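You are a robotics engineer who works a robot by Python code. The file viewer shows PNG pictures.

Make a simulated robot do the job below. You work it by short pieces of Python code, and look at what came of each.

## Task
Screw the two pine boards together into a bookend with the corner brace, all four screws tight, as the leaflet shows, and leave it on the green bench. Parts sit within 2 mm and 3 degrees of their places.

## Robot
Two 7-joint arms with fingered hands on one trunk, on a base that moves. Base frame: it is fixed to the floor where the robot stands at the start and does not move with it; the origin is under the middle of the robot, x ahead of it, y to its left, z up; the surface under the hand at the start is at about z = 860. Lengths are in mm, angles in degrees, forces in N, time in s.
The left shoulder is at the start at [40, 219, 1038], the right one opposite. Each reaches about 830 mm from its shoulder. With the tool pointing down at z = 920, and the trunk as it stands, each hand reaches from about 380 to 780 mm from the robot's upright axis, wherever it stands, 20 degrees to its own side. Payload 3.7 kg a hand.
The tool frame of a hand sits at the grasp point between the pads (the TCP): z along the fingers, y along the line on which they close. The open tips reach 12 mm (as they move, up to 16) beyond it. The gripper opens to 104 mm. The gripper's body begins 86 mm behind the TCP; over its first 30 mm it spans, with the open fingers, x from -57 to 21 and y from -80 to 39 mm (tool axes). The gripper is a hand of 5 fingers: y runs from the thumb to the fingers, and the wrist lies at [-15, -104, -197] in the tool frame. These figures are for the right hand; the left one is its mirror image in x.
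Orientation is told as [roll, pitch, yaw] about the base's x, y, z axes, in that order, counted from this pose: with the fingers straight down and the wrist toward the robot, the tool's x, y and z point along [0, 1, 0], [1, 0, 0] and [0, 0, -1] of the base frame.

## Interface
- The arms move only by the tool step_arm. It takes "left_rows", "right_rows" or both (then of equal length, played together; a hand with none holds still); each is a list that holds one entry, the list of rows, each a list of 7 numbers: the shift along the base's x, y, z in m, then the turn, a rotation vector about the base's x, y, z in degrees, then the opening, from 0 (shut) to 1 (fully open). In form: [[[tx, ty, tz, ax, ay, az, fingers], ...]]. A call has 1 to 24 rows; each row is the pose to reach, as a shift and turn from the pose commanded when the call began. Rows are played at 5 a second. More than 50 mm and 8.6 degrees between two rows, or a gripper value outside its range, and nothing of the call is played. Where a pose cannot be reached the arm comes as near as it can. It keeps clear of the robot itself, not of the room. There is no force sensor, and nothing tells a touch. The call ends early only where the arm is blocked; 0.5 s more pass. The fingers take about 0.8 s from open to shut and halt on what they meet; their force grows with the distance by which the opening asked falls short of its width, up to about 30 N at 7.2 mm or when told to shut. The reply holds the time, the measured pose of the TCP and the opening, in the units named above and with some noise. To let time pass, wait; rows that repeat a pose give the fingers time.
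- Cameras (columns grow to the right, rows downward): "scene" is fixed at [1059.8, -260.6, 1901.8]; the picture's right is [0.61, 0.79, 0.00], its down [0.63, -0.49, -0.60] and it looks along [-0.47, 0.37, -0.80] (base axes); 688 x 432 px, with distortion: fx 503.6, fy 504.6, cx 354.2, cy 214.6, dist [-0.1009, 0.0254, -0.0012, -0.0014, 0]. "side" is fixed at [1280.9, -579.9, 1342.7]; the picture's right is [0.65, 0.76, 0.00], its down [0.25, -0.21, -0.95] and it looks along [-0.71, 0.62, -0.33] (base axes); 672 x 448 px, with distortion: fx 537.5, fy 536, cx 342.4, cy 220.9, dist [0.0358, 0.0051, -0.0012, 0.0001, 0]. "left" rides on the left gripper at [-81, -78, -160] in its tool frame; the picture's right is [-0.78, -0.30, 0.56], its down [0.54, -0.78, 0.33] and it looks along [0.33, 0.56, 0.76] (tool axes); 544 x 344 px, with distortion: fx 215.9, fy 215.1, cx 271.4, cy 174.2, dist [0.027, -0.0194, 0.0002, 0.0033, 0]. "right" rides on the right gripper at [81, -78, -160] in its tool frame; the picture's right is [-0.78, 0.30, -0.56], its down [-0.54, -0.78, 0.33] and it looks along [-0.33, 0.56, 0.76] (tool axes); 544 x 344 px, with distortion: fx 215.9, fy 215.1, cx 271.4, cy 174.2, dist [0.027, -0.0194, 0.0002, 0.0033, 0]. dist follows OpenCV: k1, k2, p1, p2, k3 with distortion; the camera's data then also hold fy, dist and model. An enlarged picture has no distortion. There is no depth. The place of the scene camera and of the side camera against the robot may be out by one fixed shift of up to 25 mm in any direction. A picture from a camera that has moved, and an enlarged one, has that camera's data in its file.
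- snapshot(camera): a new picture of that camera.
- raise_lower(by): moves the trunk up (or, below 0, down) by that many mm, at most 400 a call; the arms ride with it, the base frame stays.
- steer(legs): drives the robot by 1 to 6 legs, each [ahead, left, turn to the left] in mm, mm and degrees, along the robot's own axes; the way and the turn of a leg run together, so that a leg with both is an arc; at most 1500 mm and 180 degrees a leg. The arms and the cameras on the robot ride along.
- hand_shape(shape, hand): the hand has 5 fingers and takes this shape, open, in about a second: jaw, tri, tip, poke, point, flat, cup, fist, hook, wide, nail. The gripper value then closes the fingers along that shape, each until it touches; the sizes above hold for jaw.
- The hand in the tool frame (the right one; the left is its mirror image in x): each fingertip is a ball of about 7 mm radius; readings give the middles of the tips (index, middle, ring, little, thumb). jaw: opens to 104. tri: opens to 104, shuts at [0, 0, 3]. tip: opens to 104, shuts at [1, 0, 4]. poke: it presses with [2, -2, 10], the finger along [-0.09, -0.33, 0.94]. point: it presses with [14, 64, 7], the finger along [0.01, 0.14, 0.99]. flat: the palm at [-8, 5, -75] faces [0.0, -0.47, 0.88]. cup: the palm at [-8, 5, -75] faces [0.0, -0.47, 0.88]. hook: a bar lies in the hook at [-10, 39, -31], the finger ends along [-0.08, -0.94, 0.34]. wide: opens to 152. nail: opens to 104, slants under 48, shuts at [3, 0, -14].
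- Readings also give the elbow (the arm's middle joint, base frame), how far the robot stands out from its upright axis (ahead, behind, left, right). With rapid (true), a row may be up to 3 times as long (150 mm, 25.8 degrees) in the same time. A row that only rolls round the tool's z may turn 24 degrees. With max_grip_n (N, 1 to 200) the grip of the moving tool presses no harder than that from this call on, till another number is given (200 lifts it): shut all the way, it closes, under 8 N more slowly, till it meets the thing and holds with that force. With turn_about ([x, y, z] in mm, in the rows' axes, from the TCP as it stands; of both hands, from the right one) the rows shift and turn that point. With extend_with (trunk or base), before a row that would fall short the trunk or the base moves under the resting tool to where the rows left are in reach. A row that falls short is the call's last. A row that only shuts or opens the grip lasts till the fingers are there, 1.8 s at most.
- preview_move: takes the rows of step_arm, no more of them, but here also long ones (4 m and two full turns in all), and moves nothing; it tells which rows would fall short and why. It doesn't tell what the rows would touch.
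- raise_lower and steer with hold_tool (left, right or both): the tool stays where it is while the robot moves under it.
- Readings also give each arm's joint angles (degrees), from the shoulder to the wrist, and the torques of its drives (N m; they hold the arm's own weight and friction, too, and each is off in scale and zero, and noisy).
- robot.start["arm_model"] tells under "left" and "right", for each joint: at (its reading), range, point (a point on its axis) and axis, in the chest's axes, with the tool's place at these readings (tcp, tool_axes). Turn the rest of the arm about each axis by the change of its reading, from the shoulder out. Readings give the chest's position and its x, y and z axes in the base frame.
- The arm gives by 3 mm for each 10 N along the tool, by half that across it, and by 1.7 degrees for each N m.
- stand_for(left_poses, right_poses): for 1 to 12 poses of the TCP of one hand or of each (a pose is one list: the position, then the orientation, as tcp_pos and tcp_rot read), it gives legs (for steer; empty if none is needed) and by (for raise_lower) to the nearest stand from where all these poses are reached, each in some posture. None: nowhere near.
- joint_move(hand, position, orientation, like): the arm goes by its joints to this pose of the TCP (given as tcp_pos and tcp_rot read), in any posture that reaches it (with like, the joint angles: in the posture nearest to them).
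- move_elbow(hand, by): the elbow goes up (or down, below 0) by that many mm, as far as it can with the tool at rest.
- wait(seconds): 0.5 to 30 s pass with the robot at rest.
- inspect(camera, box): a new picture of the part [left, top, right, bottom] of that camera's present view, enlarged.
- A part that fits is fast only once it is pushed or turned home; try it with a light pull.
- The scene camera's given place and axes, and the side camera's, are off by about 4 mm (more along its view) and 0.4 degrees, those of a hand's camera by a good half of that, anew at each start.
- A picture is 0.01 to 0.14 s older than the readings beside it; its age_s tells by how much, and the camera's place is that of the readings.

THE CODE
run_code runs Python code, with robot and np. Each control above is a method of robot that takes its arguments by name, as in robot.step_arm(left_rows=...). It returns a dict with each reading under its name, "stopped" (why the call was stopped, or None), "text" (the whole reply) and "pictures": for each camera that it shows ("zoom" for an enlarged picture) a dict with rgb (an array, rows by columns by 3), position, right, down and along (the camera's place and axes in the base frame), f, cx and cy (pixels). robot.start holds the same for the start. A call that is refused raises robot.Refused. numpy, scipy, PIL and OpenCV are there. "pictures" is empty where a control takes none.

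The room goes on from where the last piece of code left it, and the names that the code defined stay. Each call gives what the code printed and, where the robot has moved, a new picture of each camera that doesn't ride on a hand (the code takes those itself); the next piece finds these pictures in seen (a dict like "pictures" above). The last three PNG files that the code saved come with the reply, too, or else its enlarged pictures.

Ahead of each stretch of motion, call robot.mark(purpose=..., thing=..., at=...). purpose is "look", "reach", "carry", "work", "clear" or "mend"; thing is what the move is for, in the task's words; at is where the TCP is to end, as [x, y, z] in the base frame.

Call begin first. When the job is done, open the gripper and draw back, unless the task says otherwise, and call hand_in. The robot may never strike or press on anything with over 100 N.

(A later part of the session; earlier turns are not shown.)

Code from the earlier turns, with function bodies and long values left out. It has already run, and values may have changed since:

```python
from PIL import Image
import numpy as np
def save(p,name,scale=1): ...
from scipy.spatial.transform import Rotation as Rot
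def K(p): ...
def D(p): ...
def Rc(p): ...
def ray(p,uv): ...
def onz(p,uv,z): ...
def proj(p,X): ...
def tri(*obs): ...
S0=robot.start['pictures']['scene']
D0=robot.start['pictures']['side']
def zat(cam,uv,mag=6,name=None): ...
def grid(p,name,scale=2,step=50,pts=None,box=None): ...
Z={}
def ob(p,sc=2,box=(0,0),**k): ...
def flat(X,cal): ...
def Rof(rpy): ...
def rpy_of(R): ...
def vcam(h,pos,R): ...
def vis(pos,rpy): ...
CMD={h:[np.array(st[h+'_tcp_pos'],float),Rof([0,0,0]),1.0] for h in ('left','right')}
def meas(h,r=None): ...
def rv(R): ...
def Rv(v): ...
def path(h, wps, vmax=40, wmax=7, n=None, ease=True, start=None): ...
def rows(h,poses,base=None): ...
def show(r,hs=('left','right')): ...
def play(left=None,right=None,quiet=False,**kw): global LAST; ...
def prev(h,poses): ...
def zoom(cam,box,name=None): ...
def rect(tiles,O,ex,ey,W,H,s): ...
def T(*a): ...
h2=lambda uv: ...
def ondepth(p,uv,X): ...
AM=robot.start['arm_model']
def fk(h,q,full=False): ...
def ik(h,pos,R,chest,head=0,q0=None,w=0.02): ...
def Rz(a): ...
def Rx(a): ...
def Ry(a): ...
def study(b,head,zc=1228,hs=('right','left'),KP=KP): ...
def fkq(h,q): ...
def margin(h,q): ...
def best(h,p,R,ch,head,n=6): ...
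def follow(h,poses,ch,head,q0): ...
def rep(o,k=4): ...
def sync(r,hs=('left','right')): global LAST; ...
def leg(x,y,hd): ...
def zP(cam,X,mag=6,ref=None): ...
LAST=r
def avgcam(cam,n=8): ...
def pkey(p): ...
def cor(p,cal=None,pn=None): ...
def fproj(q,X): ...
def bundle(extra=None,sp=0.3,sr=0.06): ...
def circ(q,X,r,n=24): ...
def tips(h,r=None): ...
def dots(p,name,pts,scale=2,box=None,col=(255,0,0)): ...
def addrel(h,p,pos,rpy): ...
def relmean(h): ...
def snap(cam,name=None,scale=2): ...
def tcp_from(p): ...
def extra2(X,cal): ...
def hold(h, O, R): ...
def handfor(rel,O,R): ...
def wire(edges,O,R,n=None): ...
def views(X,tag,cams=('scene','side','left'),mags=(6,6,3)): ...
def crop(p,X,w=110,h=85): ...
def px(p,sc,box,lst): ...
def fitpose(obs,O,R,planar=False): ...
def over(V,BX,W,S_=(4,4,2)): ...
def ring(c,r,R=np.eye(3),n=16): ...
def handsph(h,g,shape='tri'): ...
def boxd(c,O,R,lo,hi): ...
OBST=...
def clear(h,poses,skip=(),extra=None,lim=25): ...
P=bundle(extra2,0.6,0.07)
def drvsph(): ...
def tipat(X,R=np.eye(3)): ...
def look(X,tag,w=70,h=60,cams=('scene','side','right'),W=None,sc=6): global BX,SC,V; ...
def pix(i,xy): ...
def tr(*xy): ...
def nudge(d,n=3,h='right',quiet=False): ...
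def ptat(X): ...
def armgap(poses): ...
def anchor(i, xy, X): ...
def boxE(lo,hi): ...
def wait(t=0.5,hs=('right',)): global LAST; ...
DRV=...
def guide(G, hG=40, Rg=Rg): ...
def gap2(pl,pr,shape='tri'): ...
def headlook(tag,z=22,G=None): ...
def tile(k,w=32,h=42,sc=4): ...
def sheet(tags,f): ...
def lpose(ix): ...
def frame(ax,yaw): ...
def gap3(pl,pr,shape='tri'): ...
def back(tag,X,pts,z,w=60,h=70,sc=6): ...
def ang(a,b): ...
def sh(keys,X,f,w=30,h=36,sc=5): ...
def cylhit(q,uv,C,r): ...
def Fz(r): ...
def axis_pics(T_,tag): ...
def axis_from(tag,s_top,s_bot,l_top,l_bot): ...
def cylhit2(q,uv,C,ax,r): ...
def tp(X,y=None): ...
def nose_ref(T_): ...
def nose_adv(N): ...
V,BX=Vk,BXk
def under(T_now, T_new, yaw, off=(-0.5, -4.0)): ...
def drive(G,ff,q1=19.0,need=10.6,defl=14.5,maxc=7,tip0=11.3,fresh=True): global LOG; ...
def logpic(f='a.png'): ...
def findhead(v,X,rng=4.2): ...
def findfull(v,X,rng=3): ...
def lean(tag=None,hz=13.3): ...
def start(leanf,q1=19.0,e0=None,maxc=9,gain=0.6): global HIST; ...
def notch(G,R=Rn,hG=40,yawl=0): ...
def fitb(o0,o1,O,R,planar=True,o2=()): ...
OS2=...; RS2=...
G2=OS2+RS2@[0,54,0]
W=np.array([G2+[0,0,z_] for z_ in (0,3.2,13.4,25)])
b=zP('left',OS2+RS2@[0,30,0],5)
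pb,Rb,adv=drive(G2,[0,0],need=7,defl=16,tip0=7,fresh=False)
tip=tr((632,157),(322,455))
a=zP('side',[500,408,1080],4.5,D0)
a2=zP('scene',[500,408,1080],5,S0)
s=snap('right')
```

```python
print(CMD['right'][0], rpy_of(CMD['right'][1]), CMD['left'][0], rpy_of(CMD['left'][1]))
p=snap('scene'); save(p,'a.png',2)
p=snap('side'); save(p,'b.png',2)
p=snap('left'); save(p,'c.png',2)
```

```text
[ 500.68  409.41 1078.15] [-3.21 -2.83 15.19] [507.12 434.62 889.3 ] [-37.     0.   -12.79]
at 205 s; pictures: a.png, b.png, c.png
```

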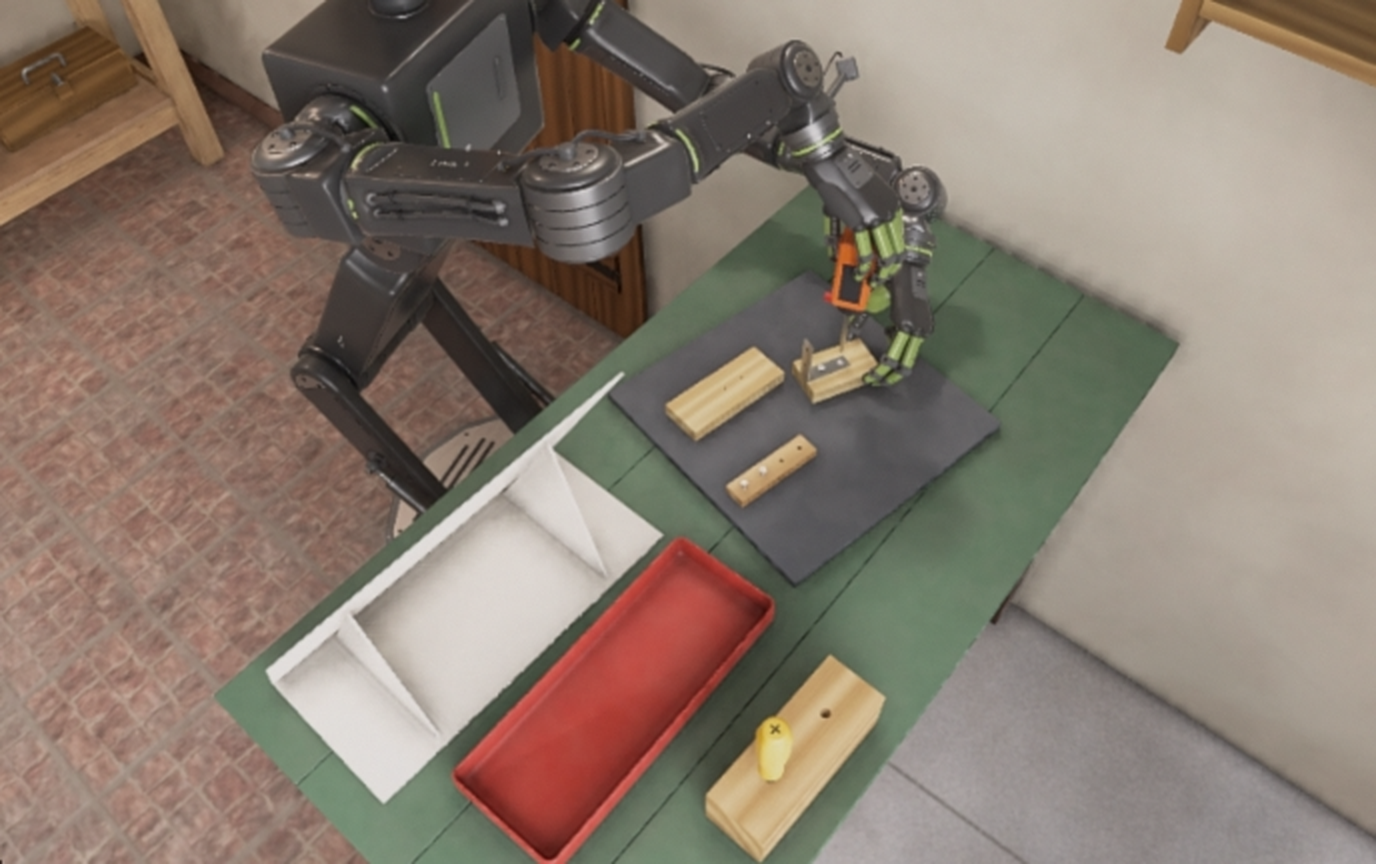

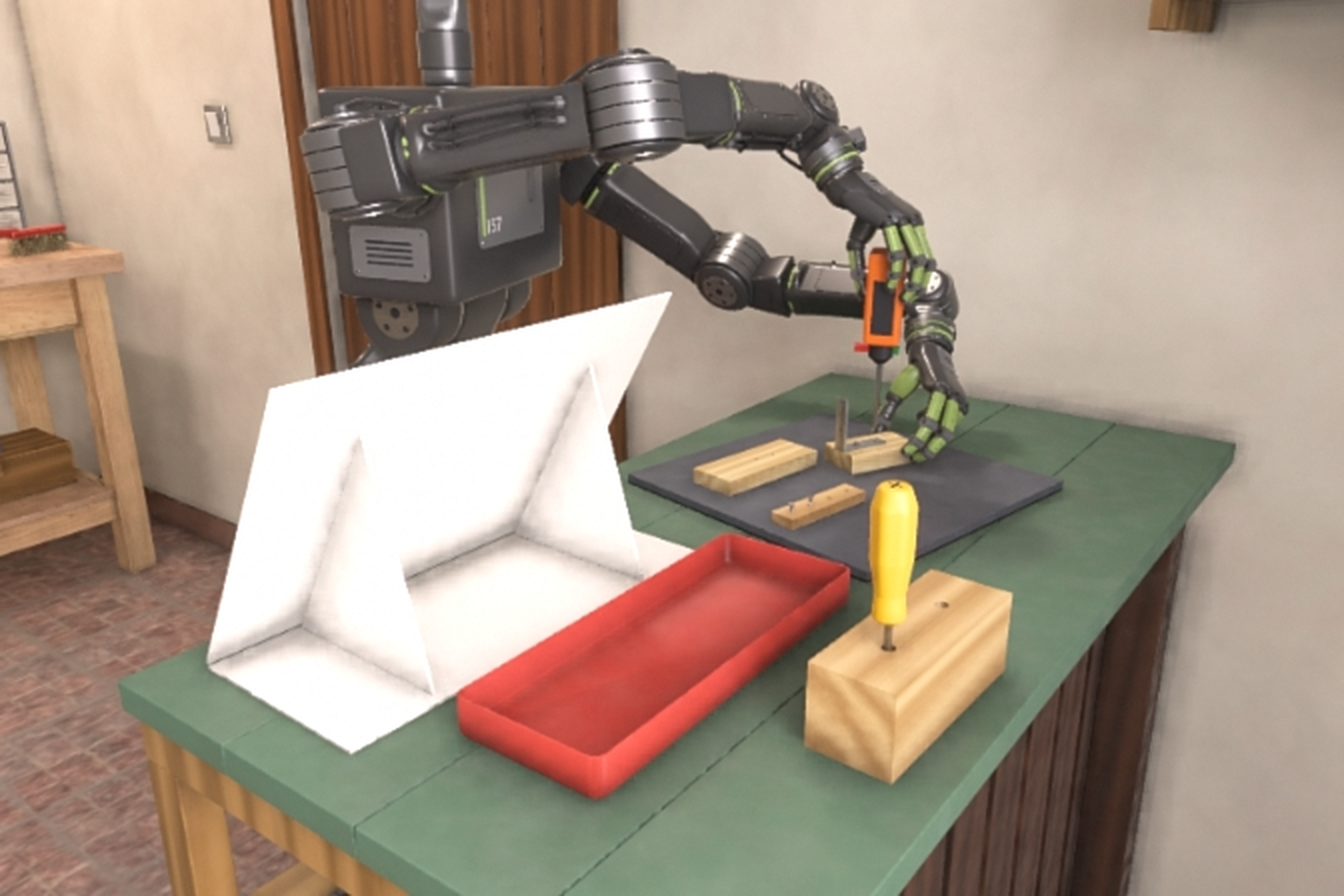

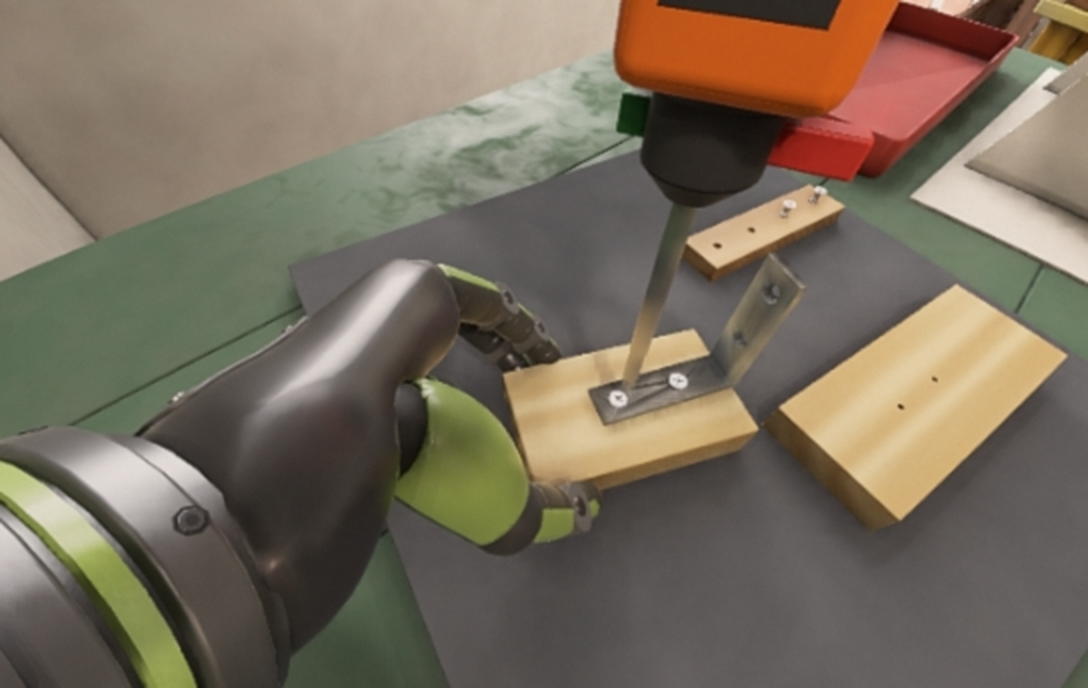

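```python
look(CMD['right'][0]+[0,0,0],'grip',w=70,h=70,cams=('scene','side'),sc=6)
p=snap('right'); save(p,'c.png',2)
print(tips('right'))
print(LAST['text'])
```

```text
[[ 521.72  421.68 1076.14]
 [ 531.78  407.22 1077.29]
 [ 539.73  391.07 1082.  ]
 [ 533.55  374.54 1094.95]
 [ 482.71  389.83 1078.01]]
time_s: 205.3
left_tcp_pos: [506.4, 434.9, 888.7]
left_tcp_rot: [-37.1, 0.0, -12.9]
left_width: 48.8
left_shape: tri
left_fingertips: [[-7.9, 32.7, 4.1], [8.3, 33.2, 3.2], [25.9, -3.7, -64.3], [36.9, -5.3, -70.2], [0.0, -34.3, 3.2]]
left_joint angles: [52.2, 12.5, -29.1, 45.2, 78.3, -75.1, -24.3]
left_joint torques: [11.7, 1.88, 2.36, 4.33, 0.39, 0.18, -0.18]
left_elbow: [155.7, 482.3, 1051.1]
right_tcp_pos: [500.3, 409.4, 1079.0]
right_tcp_rot: [-3.3, -2.9, 15.1]
right_width: 31.8
right_shape: jaw
right_fingertips: [[6.5, 23.7, 3.7], [-10.1, 29.7, 3.8], [-28.0, 33.4, 0.3], [-43.1, 23.8, -12.3], [-14.3, -22.1, 0.7]]
right_joint angles: [101.6, 1.3, -97.0, 77.3, -117.4, 88.5, -90.6]
right_joint torques: [18.94, 1.46, 6.25, -0.95, -1.12, 0.13, -0.01]
right_elbow: [434.3, 84.5, 1290.4]
right joints allow a turn about the tool's z of: [50.0, -60.0]
trunk travel left (down, up): [-463.0, 8.0]
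robot x, y, heading: [27.9, 95.2, 28.7]
stands out: [667.0, 292.0, 348.0, 275.0]
chest position: [31.1, 98.0, 1226.5]
chest axes: [[0.8771, 0.4803, -0.0039], [-0.4803, 0.8771, -0.0008], [0.003, 0.0025, 1.0]]
at 205 s; pictures: a.png, b.png, c.png
```

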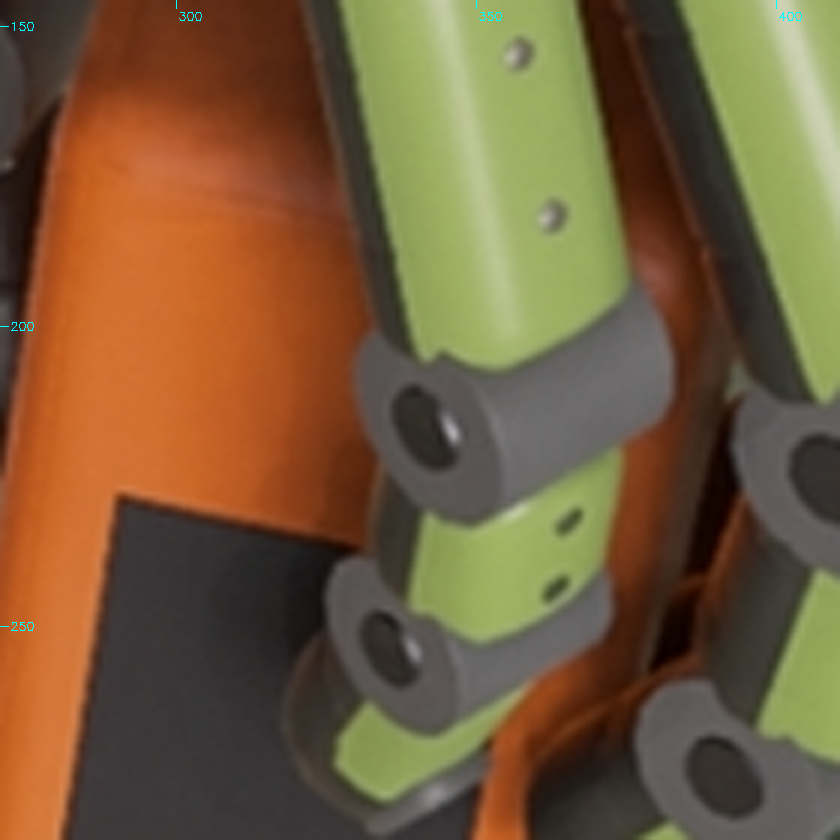

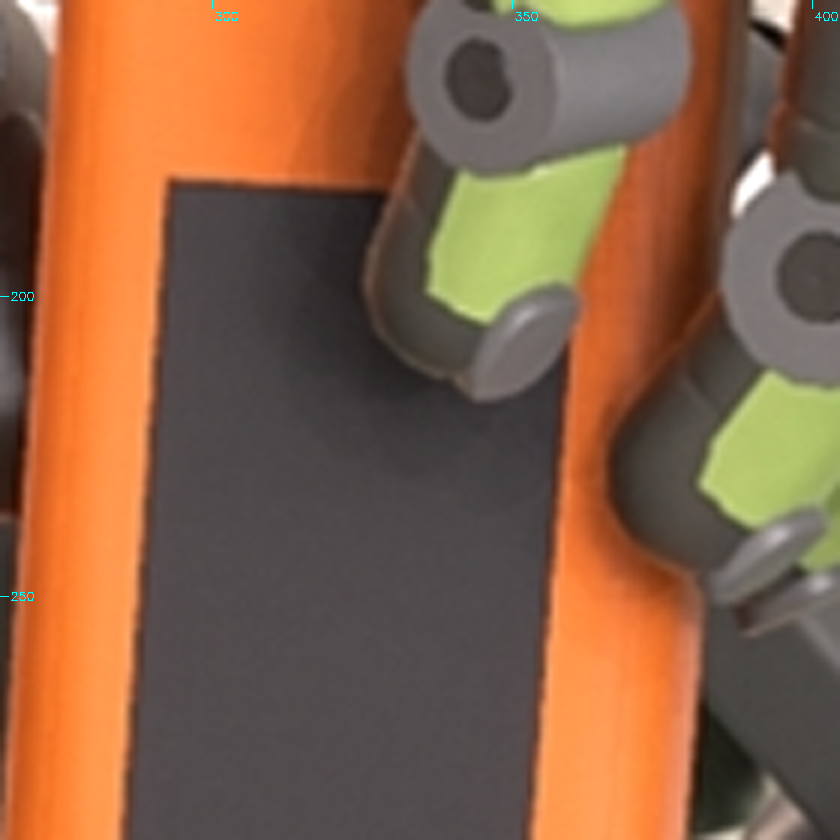

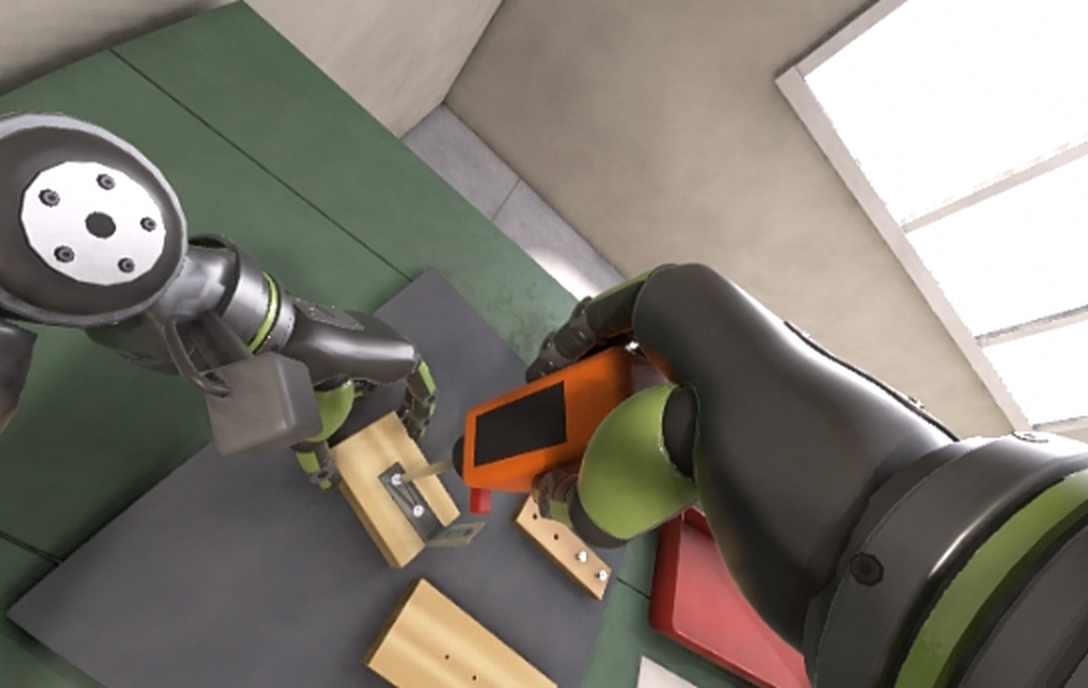

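```python
T=CMD['right'][0]
a=zP('scene',T+[0,0,-20],4,S0);save(a,'a.png',2)
b=zP('side',T+[0,0,-30],3,D0);save(b,'b.png',2)
```

```text
at 205 s; pictures: a.png, b.png
```

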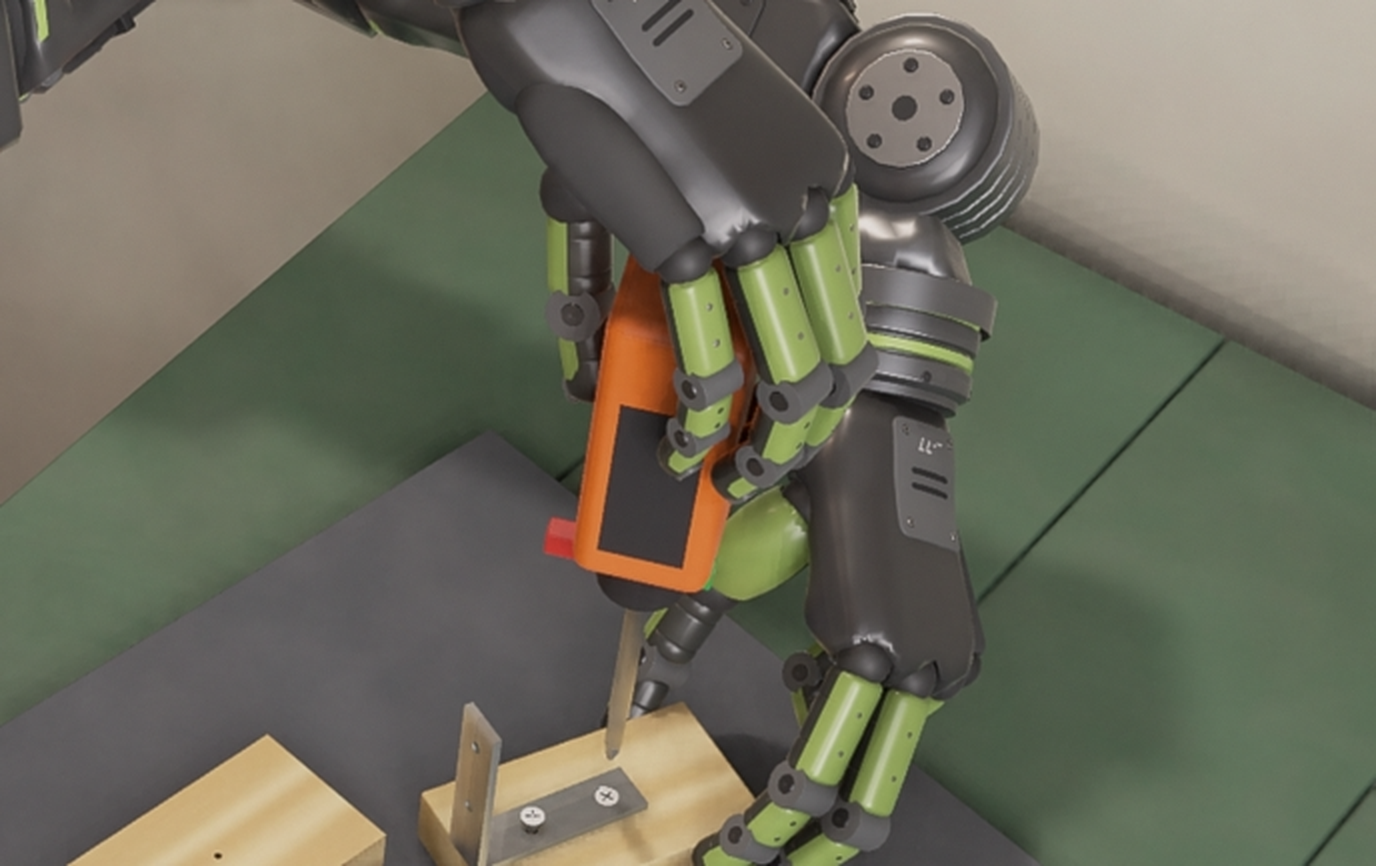

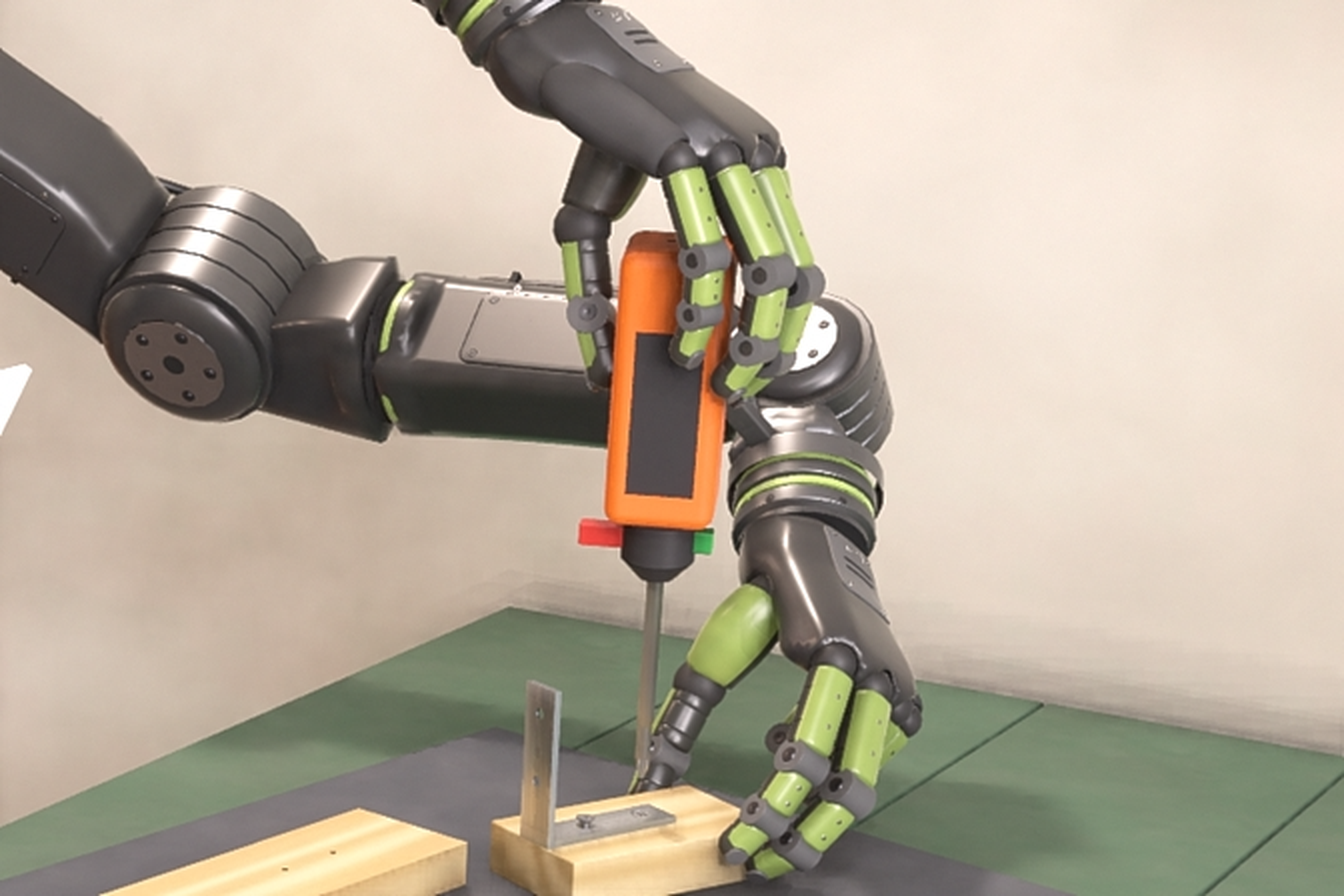

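```python
A,B=cor(a),cor(b)
g=lambda xy:((xy[0]+.5)/2-.5,(xy[1]+.5)/2-.5)
for n,u,v in [('TL',(621,405),(637,333)),('BL',(599,552),(625,493)),('BR',(683,568),(690,497))]:
    X,res=tri((A,g(u)),(B,g(v)));print(n,X,res)
zb=tri((A,g((599,552))),(B,g((625,493))))[0][2]
d=onz(A,g((683,568)),zb)-onz(A,g((599,552)),zb);print(d,np.degrees(np.arctan2(d[1],d[0])),np.linalg.norm(d))
axis_pics(np.array([495.7,407.2,911.6]),'rg')
c=zP('left',np.array([497,405,1030.]),1.6);save(c,'c.png',2)
```

```text
TL [ 508.93  372.02 1099.95] [0.2, 0.2]
BL [ 506.33  374.17 1037.28] [0.3, 0.3]
BR [ 525.97  389.59 1036.79] [0.6, 0.6]
[20.21 15.23  0.  ] 37.00190581743341 25.305661060871284
[[230. 878.]
 [241. 690.]
 [252. 500.]
 [264. 308.]
 [275. 114.]] [[481. 540.]
 [510. 458.]
 [546. 357.]
 [590. 231.]
 [647.  69.]]
at 205 s; pictures: a.png, b.png, c.png
```

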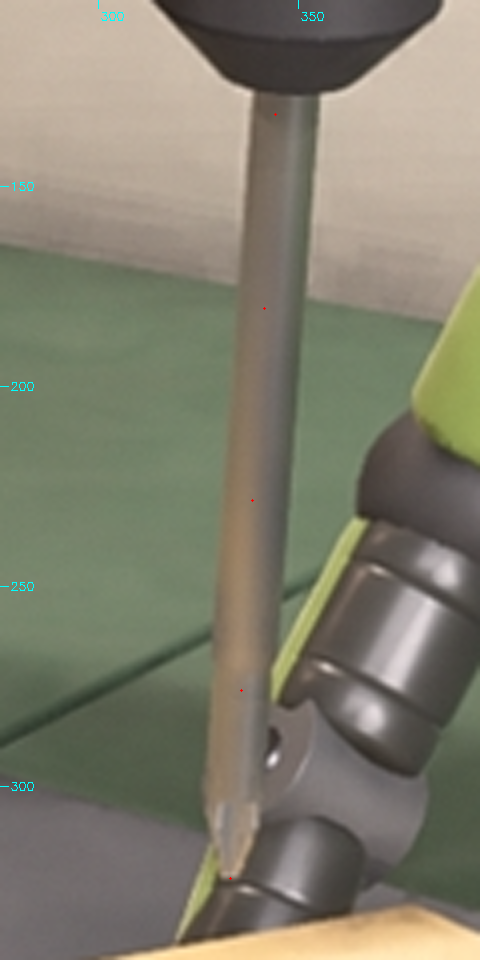

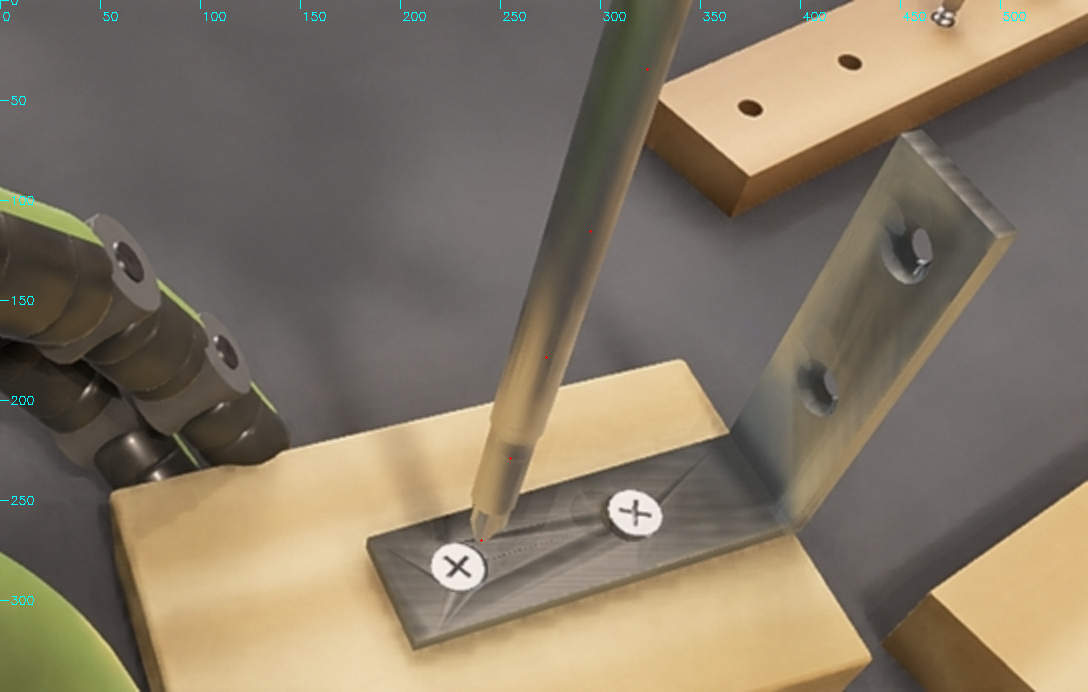

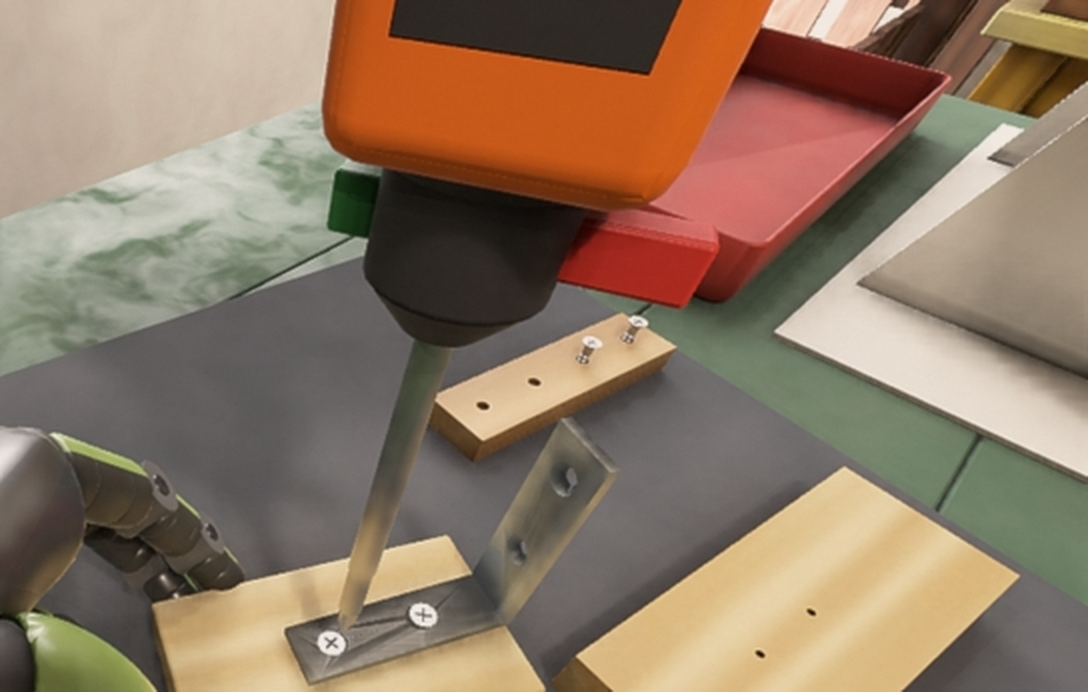

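```python
ax=axis_from('rg',(285,110),(233,800),(646,10),(495,505))
Tn=np.array([495.7,407.2,911.6])
c_=Tn+ax*125.4/ax[2];print(c_,np.array([516.1,381.9])-c_[:2])
print(OBST)
```

```text
tilt x,y [-18.06  24.31]
[ 450.32  467.45 1037.  ] [ 65.78 -85.55]
{'mat': (array([  0. ,   0. , 873.8]), array([[1., 0., 0.],
       [0., 1., 0.],
       [0., 0., 1.]]), array([ 330,  148, -100]), array([697, 513,   0])), 'table': (array([317,   0, 866]), array([[ 0.98, -0.21,  0.  ],
       [ 0.21,  0.98,  0.  ],
       [ 0.  ,  0.  ,  1.  ]]), array([   0, -420, -100]), array([600, 720,   0])), 'short': (array([501.01, 349.11, 894.19]), array([[ 1.  ,  0.02,  0.  ],
       [-0.02,  1.  , -0.  ],
       [-0.  ,  0.  ,  1.  ]]), array([-28.6,   0. , -21.6]), array([28.6, 99. ,  0. ])), 'long': (array([434.84, 317.87, 891.59]), array([[ 1.  , -0.05,  0.  ],
       [ 0.05,  1.  ,  0.  ],
       [ 0.  ,  0.  ,  1.  ]]), array([ -29, -128,  -18]), array([29, 22,  0])), 'brace': (array([501.01, 349.11, 894.19]), array([[ 1.  ,  0.02,  0.  ],
       [-0.02,  1.  , -0.  ],
       [-0.  ,  0.  ,  1.  ]]), array([-9,  0,  0]), array([ 9. ,  3.2, 65. ])), 'strip': (array([564.7, 235. , 894.5]), array([[ 1.  , -0.03,  0.  ],
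       [ 0.03,  1.  ,  0.  ],
       [ 0.  ,  0.  ,  1.  ]]), array([-15, -60, -21]), array([15, 60,  0])), 'leaf': (array([ 509.5 ,   72.21, 1125.61]), array([[ 0.19, -0.51,  0.84],
       [-0.98, -0.1 ,  0.16],
       [ 0.  , -0.85, -0.53]]), array([ 0,  0, -4]), array([420, 297,   4])), 'block': (array([848,  63, 932]), array([[ 0.98, -0.18,  0.  ],
       [ 0.18,  0.98,  0.  ],
       [ 0.  ,  0.  ,  1.  ]]), array([ -35, -135,  -66]), array([35, 53,  0])), 'yellow': (array([ 863.5,  -23. , 1058. ]), array([[1., 0., 0.],
       [0., 1., 0.],
       [0., 0., 1.]]), array([ -16,  -16, -126]), array([16, 16,  0]))}
at 205 s; pictures: none, as the robot has not moved
```

```python
rv_=zP('right',Tn+[0,0,50],5);Wv=np.array([Tn+[0.05*z,-0.06*z,z] for z in (0,20,40,60,80)])
dots(rv_,'a.png',proj(cor(rv_),Wv),scale=2);print(np.round((proj(cor(rv_),Wv)+.5)*2-.5))
print(DRV)
```

```text
[[401. 398.]
 [466. 380.]
 [537. 360.]
 [615. 338.]
 [701. 314.]]
[[  0.    0.    1.    2. ]
 [  0.    0.   20.    3.5]
 [  0.    0.   40.    3.5]
 [  0.    0.   60.    3.5]
 [  0.    0.   80.    4. ]
 [  0.    0.  100.   15. ]
 [  0.    0.  128.   25. ]
 [  0.    0.  160.   25. ]
 [  0.    0.  195.   25. ]]
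at 205 s; pictures: a.png
```

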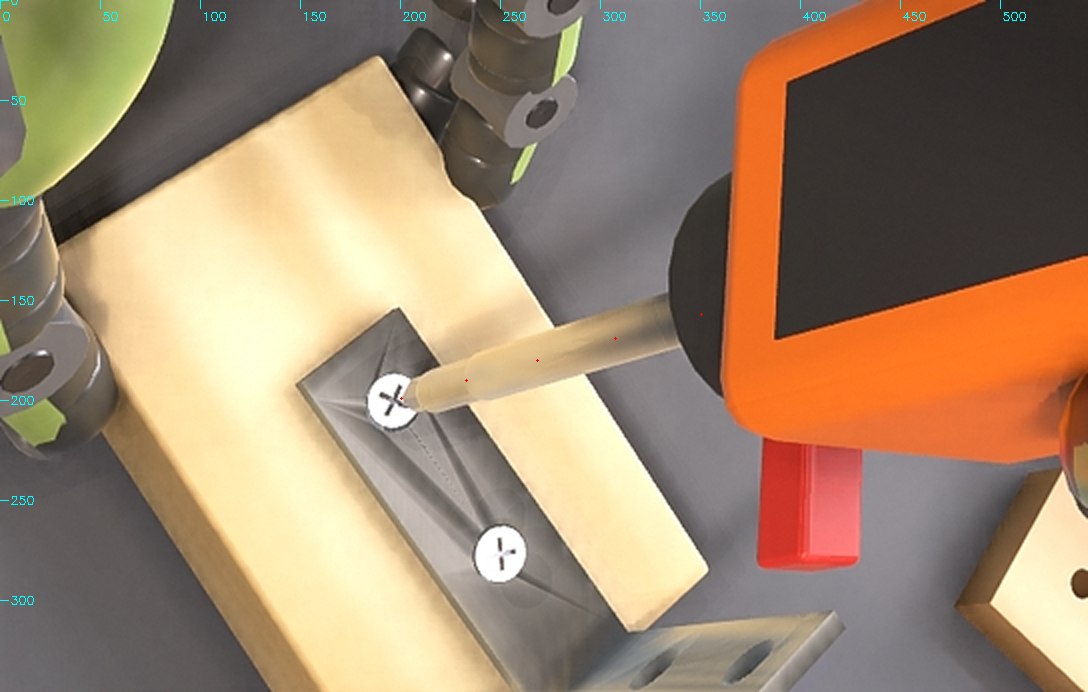

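```python
f4=lambda xy:((xy[0]+.5)/4-.5+276,(xy[1]+.5)/4-.5+104)
tip_,r1=tri((cor(Z['rgside']),f4((230,878))),(cor(Z['rgleft']),g((481,540))),(A,g((612,757))));print(tip_,r1)
top_,r2=tri((cor(Z['rgside']),f4((286,86))),(cor(c),g((432,340))));print(top_,r2)
d=top_-tip_;print(np.degrees(d[:2]/d[2]),np.linalg.norm(d))
# panel on the far face, in the left and right cameras
for xy in [(389,36),(650,74)]: print('L',onz(cor(c),g(xy),1040))
for xy in [(787,81),(776,340)]: print('R',onz(cor(rv_),g(xy),1040))
print(tri((cor(c),g((389,36))),(cor(rv_),g((787,81)))),tri((cor(c),g((650,74))),(cor(rv_),g((776,340)))))
```

```text
[495.59 407.59 911.84] [0.4, 0.2, 0.4]
[500.43 403.59 996.08] [0.5, 0.5]
[ 3.3  -2.72] 84.47297077908007
L [ 501.72  425.54 1040.  ]
L [ 481.87  408.73 1040.  ]
R [ 501.62  424.46 1040.  ]
R [ 480.87  409.09 1040.  ]
(array([ 502.16,  424.62, 1039.64]), [0.4, 0.4]) (array([ 481.16,  409.24, 1040.11]), [0.4, 0.4])
at 205 s; pictures: none, as the robot has not moved
```

```python
axd=np.array([np.tan(np.radians(3.5)),np.tan(np.radians(-3.2)),1]);axd/=np.linalg.norm(axd)
relD=hold('right',np.array([495.6,407.5,911.7]),frame(axd,36.5));print(relD[0],rpy_of(tipat(P['dh'],Rz(10.2))[1]))
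Rd=Rz(10.2);dh=np.array(P['dh'],float)
p1,R1=tipat([505,400,955],Rot.from_rotvec(rv(frame(axd,36.5))*0.85).as_matrix())
p2,R2=tipat([640,280,985],Rz(22))
p3,R3=tipat(dh+[-12,12,35],Rd)
p4,R4=tipat(dh+[0,0,12],Rd)
pr=path('right',[(p1,R1,0),(p2,R2,0),(p3,R3,0),(p4,R4,0)],vmax=42)
print(len(pr),p4);clear('right',pr,extra=drvsph(),lim=60);gap2([CMD['left']],pr)
prev('right',pr+[(p4+[0,0,-76],R4,0)])
ch=np.array(LAST['chest position'])
```

```text
[  8.77 -13.63 165.75] [ -7.22  -5.36 -10.86]
22 [ 848.71   74.26 1109.02]
clearance right {'mat': (39.3, 0, [8.643489650800321, -13.533718630353887, 164.75878867483652]), 'table': (47.1, 0, [8.643489650800321, -13.533718630353887, 164.75878867483652]), 'short': (18.9, 0, [8.643489650800321, -13.533718630353887, 164.75878867483652]), 'brace': (35.4, 8, [8.643489650800321, -13.533718630353887, 164.75878867483652]), 'block': (9.9, 21, [8.643489650800321, -13.533718630353887, 164.75878867483652]), 'yellow': (45.2, 21, [-7.252958423139827, -1.66566108762572, 39.31775811148766])}
gap (np.float64(35.8), 0, (np.int64(0), np.int64(25)))
right hand would fall short: row 8 (row 8: joint 2 at its end (1 is at the shoulder); short by 4.0 mm and 2.0 degrees; another posture of the arm reaches the last pose; with extend_with the robot looks for a place from which the rows are in reach)
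right fingertips at the last pose, as now bent (base frame): [[873.0, 76.0, 1032.0], [875.0, 59.0, 1035.0], [875.0, 41.0, 1041.0], [861.0, 30.0, 1054.0], [823.0, 64.0, 1033.0]]
at 205 s; pictures: scene, side
```

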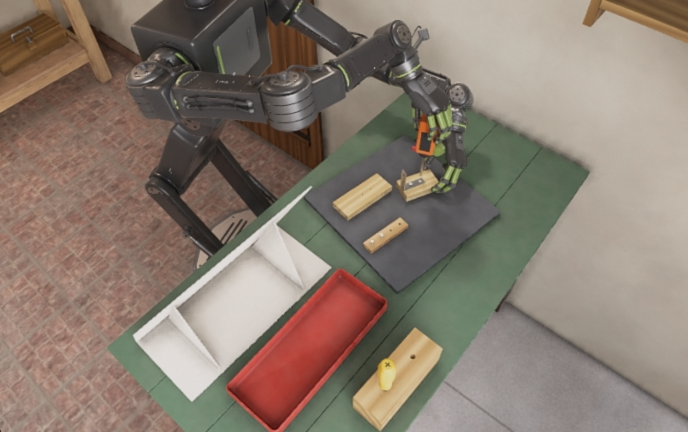

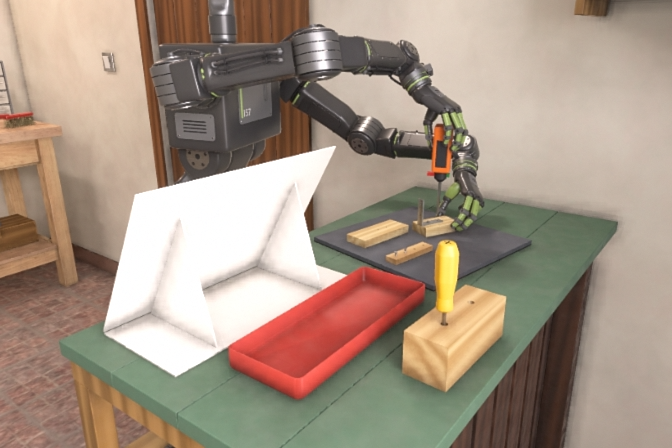

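```python
print(AM['right']['range'])
q0=LAST['right_joint angles']
Rn0=frame(axd,36.5)
def mixR(k): return Rot.from_rotvec(rv(Rd@Rn0.T)*k).as_matrix()@Rn0
for (zz,k2) in [(945,0.15),(935,0.3),(935,0.0)]:
    W_=[(*tipat([520,392,zz-10],mixR(0.0)),0),(*tipat([660,262,zz],mixR(k2)),0),(*tipat(dh+[-50,48,20],mixR(0.8)),0),(*tipat(dh+[0,0,12],Rd),0)]
    pr=path('right',W_,vmax=42)
    print(zz,k2,len(pr));rep(follow('right',pr,ch,28.7,q0))
    prev('right',pr+[(p4+[0,0,-76],R4,0)])
```

```text
[[-66.0, 170.0], [-23.0, 147.0], [-147.0, 147.0], [2.0, 144.0], [-164.0, 164.0], [-115.0, 115.0], [-172.0, 172.0]]
945 0.15 50
   0 [ 102.    3.  -97.   76. -117.   88.  -93.] e0.0 elb [ 442.   77. 1292.] wr [ 404.  368. 1284.]
   4 [ 100.   20.  -93.   82. -113.   69. -122.] e0.0 elb [ 479.  -13. 1279.] wr [ 497.  279. 1295.]
   8 [  93.   28.  -83.   71.  -90.   58. -172.] e0.8 elb [ 488.  -52. 1244.] wr [ 598.  216. 1290.]
   12 [  99.   35.  -95.   82.  -90.   43. -172.] e85.8 elb [ 487.  -95. 1265.] wr [ 581.  182. 1273.]
   16 [  97.    8. -147.    7. -164.  -91.  -88.] e44.5 elb [ 463.   47. 1249.] wr [ 733.  161. 1270.]
   20 [  96.   10. -147.    6. -164. -101. -110.] e101.8 elb [ 469.   33. 1245.] wr [ 745.  130. 1269.]
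   24 [  95.   14. -147.    2. -164. -110. -134.] e165.2 elb [ 476.   14. 1235.] wr [ 760.   82. 1267.]
   28 [  94.   19. -147.    2. -164. -114. -158.] e229.1 elb [ 483.  -12. 1233.] wr [ 771.   33. 1261.]
   32 [  94.   21. -147.    2. -164. -115. -172.] e282.4 elb [ 485.  -24. 1232.] wr [ 775.    9. 1260.]
   36 [  95.   21. -147.    2. -164. -115. -172.] e340.9 elb [ 485.  -24. 1236.] wr [ 775.    8. 1268.]
   40 [  96.   21. -147.    2. -164. -115. -172.] e406.6 elb [ 485.  -23. 1242.] wr [ 774.   10. 1278.]
   44 [  97.   20. -147.    2. -164. -115. -172.] e475.1 elb [ 484.  -21. 1248.] wr [ 772.   15. 1291.]
   48 [  99.   19. -147.    2. -164. -115. -172.] e541.2 elb [ 482.  -16. 1256.] wr [ 769.   23. 1306.]
   49 [  99.   19. -147.    2. -164. -115. -172.] e548.0 elb [ 482.  -16. 1257.] wr [ 768.   24. 1308.]
right hand would fall short: row 5, 6, 7, 8, 9, 10, 11, 12, 13, 14, 15, 16, 17, 18, 19, 20, 21, 22 (row 5: joint 7 at its end (1 is at the shoulder); short by 9.0 mm and 7.0 degrees; another posture of the arm reaches the last pose; with extend_with the robot looks for a place from which the rows are in reach)
right fingertips at the last pose, as now bent (base frame): [[873.0, 76.0, 1032.0], [875.0, 59.0, 1035.0], [875.0, 41.0, 1041.0], [861.0, 30.0, 1054.0], [823.0, 64.0, 1033.0]]
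935 0.3 41
   0 [ 102.    3.  -97.   76. -117.   88.  -93.] e0.0 elb [ 443.   76. 1290.] wr [ 406.  367. 1279.]
   4 [ 102.   -2. -100.   60. -116.   98.  -87.] e0.0 elb [ 430.   97. 1289.] wr [ 455.  390. 1281.]
   8 [  96.  -23. -102.   11. -121.  104.  -93.] e2.2 elb [ 352.  183. 1253.] wr [ 505.  433. 1273.]
   12 [  94.  -21.  -91.    8. -133.  111.  -77.] e45.0 elb [ 360.  178. 1248.] wr [ 534.  413. 1268.]
   16 [  95.  -14.  -96.    8. -123.  115.  -59.] e88.1 elb [ 390.  152. 1251.] wr [ 592.  364. 1273.]
   20 [  96.   -0.  -93.    8. -123.  111.  -46.] e138.0 elb [ 439.   92. 1258.] wr [ 686.  248. 1287.]
   24 [  95.    4.  -95.    8. -126.  107.  -52.] e136.3 elb [ 450.   74. 1255.] wr [ 706.  214. 1282.]
   28 [  95.    4. -101.    8. -130.   98.  -76.] e92.3 elb [ 451.   72. 1249.] wr [ 710.  210. 1269.]
   32 [  95.    6. -102.    8. -130.   87.  -97.] e47.3 elb [ 456.   62. 1249.] wr [ 719.  191. 1270.]
   36 [  97.   10. -106.    8. -118.   76. -120.] e8.7 elb [ 464.   44. 1257.] wr [ 733.  157. 1285.]
   40 [ 101.   27. -103.   36. -115.   70. -129.] e0.0 elb [ 485.  -52. 1276.] wr [ 730.  107. 1296.]
right hand would fall short: row 6, 7, 8, 9, 10, 11, 12, 13, 14, 15, 16, 17, 18, 19, 20, 21, 22 (row 6: joint 2 at its end (1 is at the shoulder); short by 9.0 mm and 7.0 degrees; another posture of the arm reaches the last pose; with extend_with the robot looks for a place from which the rows are in reach)
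right fingertips at the last pose, as now bent (base frame): [[873.0, 76.0, 1032.0], [875.0, 59.0, 1035.0], [875.0, 41.0, 1041.0], [861.0, 30.0, 1054.0], [823.0, 64.0, 1033.0]]
935 0.0 46
   0 [ 102.    3.  -97.   76. -117.   88.  -93.] e0.0 elb [ 442.   77. 1290.] wr [ 404.  368. 1279.]
   4 [ 103.   24.  -97.   80. -117.   79. -108.] e0.0 elb [ 481.  -36. 1289.] wr [ 531.  254. 1293.]
   8 [ 103.   22. -100.   67. -119.   86. -104.] e0.0 elb [ 479.  -23. 1290.] wr [ 583.  251. 1292.]
   12 [  99.    5. -104.   31. -120.   94. -101.] e0.0 elb [ 452.   66. 1273.] wr [ 640.  290. 1286.]
   16 [  95.   -4. -105.    8. -124.   95.  -93.] e41.3 elb [ 426.  111. 1251.] wr [ 661.  286. 1274.]
   20 [  95.   -2. -104.    8. -124.  101.  -74.] e90.6 elb [ 434.  101. 1250.] wr [ 675.  266. 1272.]
   24 [  96.    1. -100.    8. -121.  107.  -53.] e134.1 elb [ 443.   86. 1255.] wr [ 693.  237. 1282.]
   28 [  96.    4.  -98.    8. -119.  109.  -46.] e145.7 elb [ 449.   74. 1258.] wr [ 706.  214. 1287.]
   32 [  95.    3. -104.    8. -125.  100.  -70.] e105.6 elb [ 448.   78. 1250.] wr [ 704.  221. 1271.]
   36 [  95.    4. -106.    8. -126.   90.  -91.] e61.3 elb [ 452.   71. 1249.] wr [ 711.  208. 1269.]
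   40 [  96.    7. -110.    8. -118.   79. -113.] e19.8 elb [ 460.   54. 1255.] wr [ 725.  176. 1280.]
   44 [ 102.   25. -108.   34. -112.   70. -126.] e0.0 elb [ 483.  -40. 1280.] wr [ 731.  115. 1295.]
   45 [ 102.   27. -108.   36. -111.   69. -128.] e0.0 elb [ 484.  -51. 1282.] wr [ 730.  107. 1296.]
right hand would fall short: row 8, 9, 10, 11, 12, 13, 14, 15, 16, 17, 18, 19, 20, 21, 22 (row 8: the arm is stretched; short by 14.0 mm and 9.0 degrees; another posture of the arm reaches the last pose; with extend_with the robot looks for a place from which the rows are in reach)
right fingertips at the last pose, as now bent (base frame): [[873.0, 76.0, 1032.0], [875.0, 59.0, 1035.0], [875.0, 41.0, 1041.0], [861.0, 30.0, 1054.0], [823.0, 64.0, 1033.0]]
at 205 s; pictures: scene, side
```

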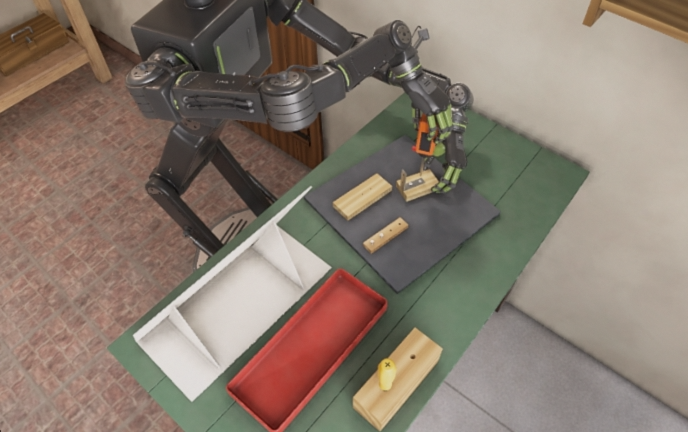

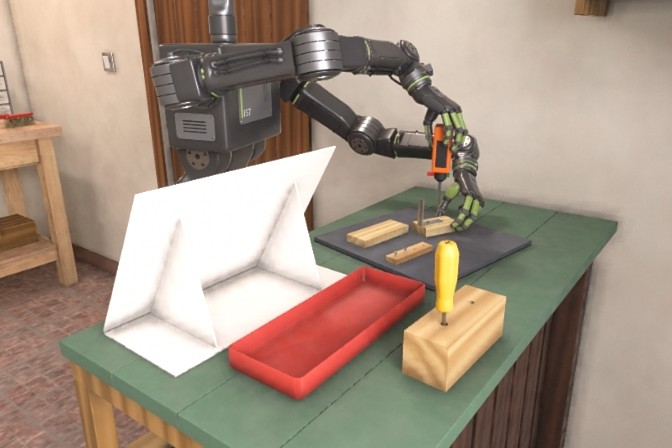

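```python
def mixR(k): return Rv(rv(Rd@Rn0.T)*k)@Rn0
W_=[(*tipat([520,392,935],mixR(0.05)),0),(*tipat([660,258,955],mixR(0.45)),0),(*tipat(dh+[-45,45,22],mixR(0.9)),0),(*tipat(dh+[0,0,12],Rd),0)]
pr=path('right',W_,vmax=42)
print(len(pr));rep(follow('right',pr,ch,28.7,q0))
clear('right',pr,extra=drvsph(),lim=60);gap2([CMD['left']],pr)
_=prev('right',pr+[(p4+[0,0,-76],R4,0)])
```

```text
14
   0 [ 102.    2.  -97.   76. -117.   88.  -93.] e0.0 elb [ 440.   80. 1292.] wr [ 401.  371. 1283.]
   4 [ 105.   17.  -98.   76. -116.   88. -100.] e0.0 elb [ 469.    4. 1303.] wr [ 504.  295. 1311.]
   8 [ 104.   28. -100.   68. -118.   83. -110.] e0.0 elb [ 482.  -58. 1295.] wr [ 613.  204. 1310.]
   12 [ 101.   29. -101.   41. -118.   73. -126.] e0.0 elb [ 485.  -60. 1277.] wr [ 719.  116. 1299.]
   13 [ 100.   27. -100.   36. -117.   71. -129.] e0.0 elb [ 485.  -53. 1273.] wr [ 730.  107. 1296.]
clearance right {'mat': (49.0, 0, [8.643489650800321, -13.533718630353887, 164.75878867483652]), 'table': (56.8, 0, [8.643489650800321, -13.533718630353887, 164.75878867483652]), 'short': (28.6, 0, [8.643489650800321, -13.533718630353887, 164.75878867483652]), 'brace': (34.3, 1, [6.265280883832897, -11.75818246254416, 145.99202032283947]), 'block': (9.9, 13, [8.643489650800321, -13.533718630353887, 164.75878867483652]), 'yellow': (45.2, 13, [-7.252958423139827, -1.66566108762572, 39.31775811148766])}
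gap (np.float64(37.7), 0, (np.int64(9), np.int64(25)))
every row is in reach
right fingertips at the last pose, as now bent (base frame): [[873.0, 76.0, 1032.0], [875.0, 59.0, 1035.0], [875.0, 41.0, 1041.0], [861.0, 30.0, 1054.0], [823.0, 64.0, 1033.0]]
at 205 s; pictures: scene, side
```

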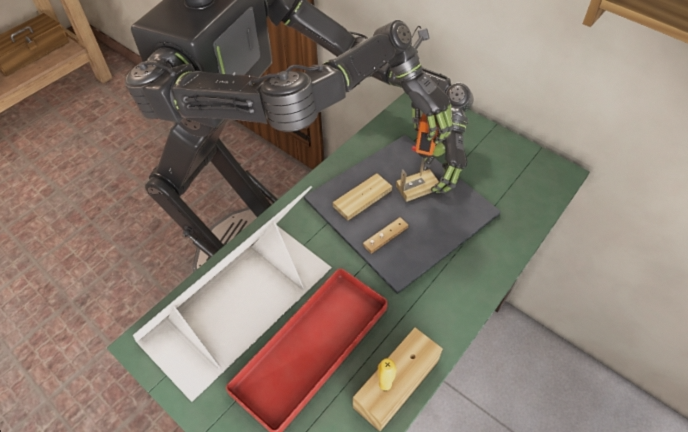

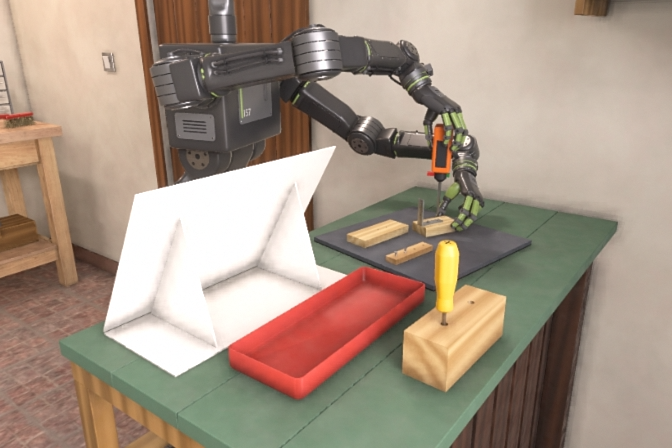

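```python
robot.mark(purpose='mend',thing='cordless screwdriver, twisted in the hand: stand it in its block to grip anew',at=[float(v) for v in p4+[0,0,-76]])
r=play(right=pr)
look(dh+[0,0,8],'blk',w=70,h=70)
```

```text
t 209.2 stopped None
right [ 846.9   75.5 1110.2] [-7.0, -5.4, -10.7] w 31.0 err [-1.81  1.24  1.18] [ 0.21 -0.08  0.18] 
   q [100.8, 28.7, -100.8, 38.6, -116.9, 71.2, -128.1] tq [22.06, -1.44, 3.48, -0.91, -1.06, -0.5, -0.04] elb [479.0, -59.0, 1279.1]
at 209 s; pictures: scene, side, a.png, b.png, c.png
```

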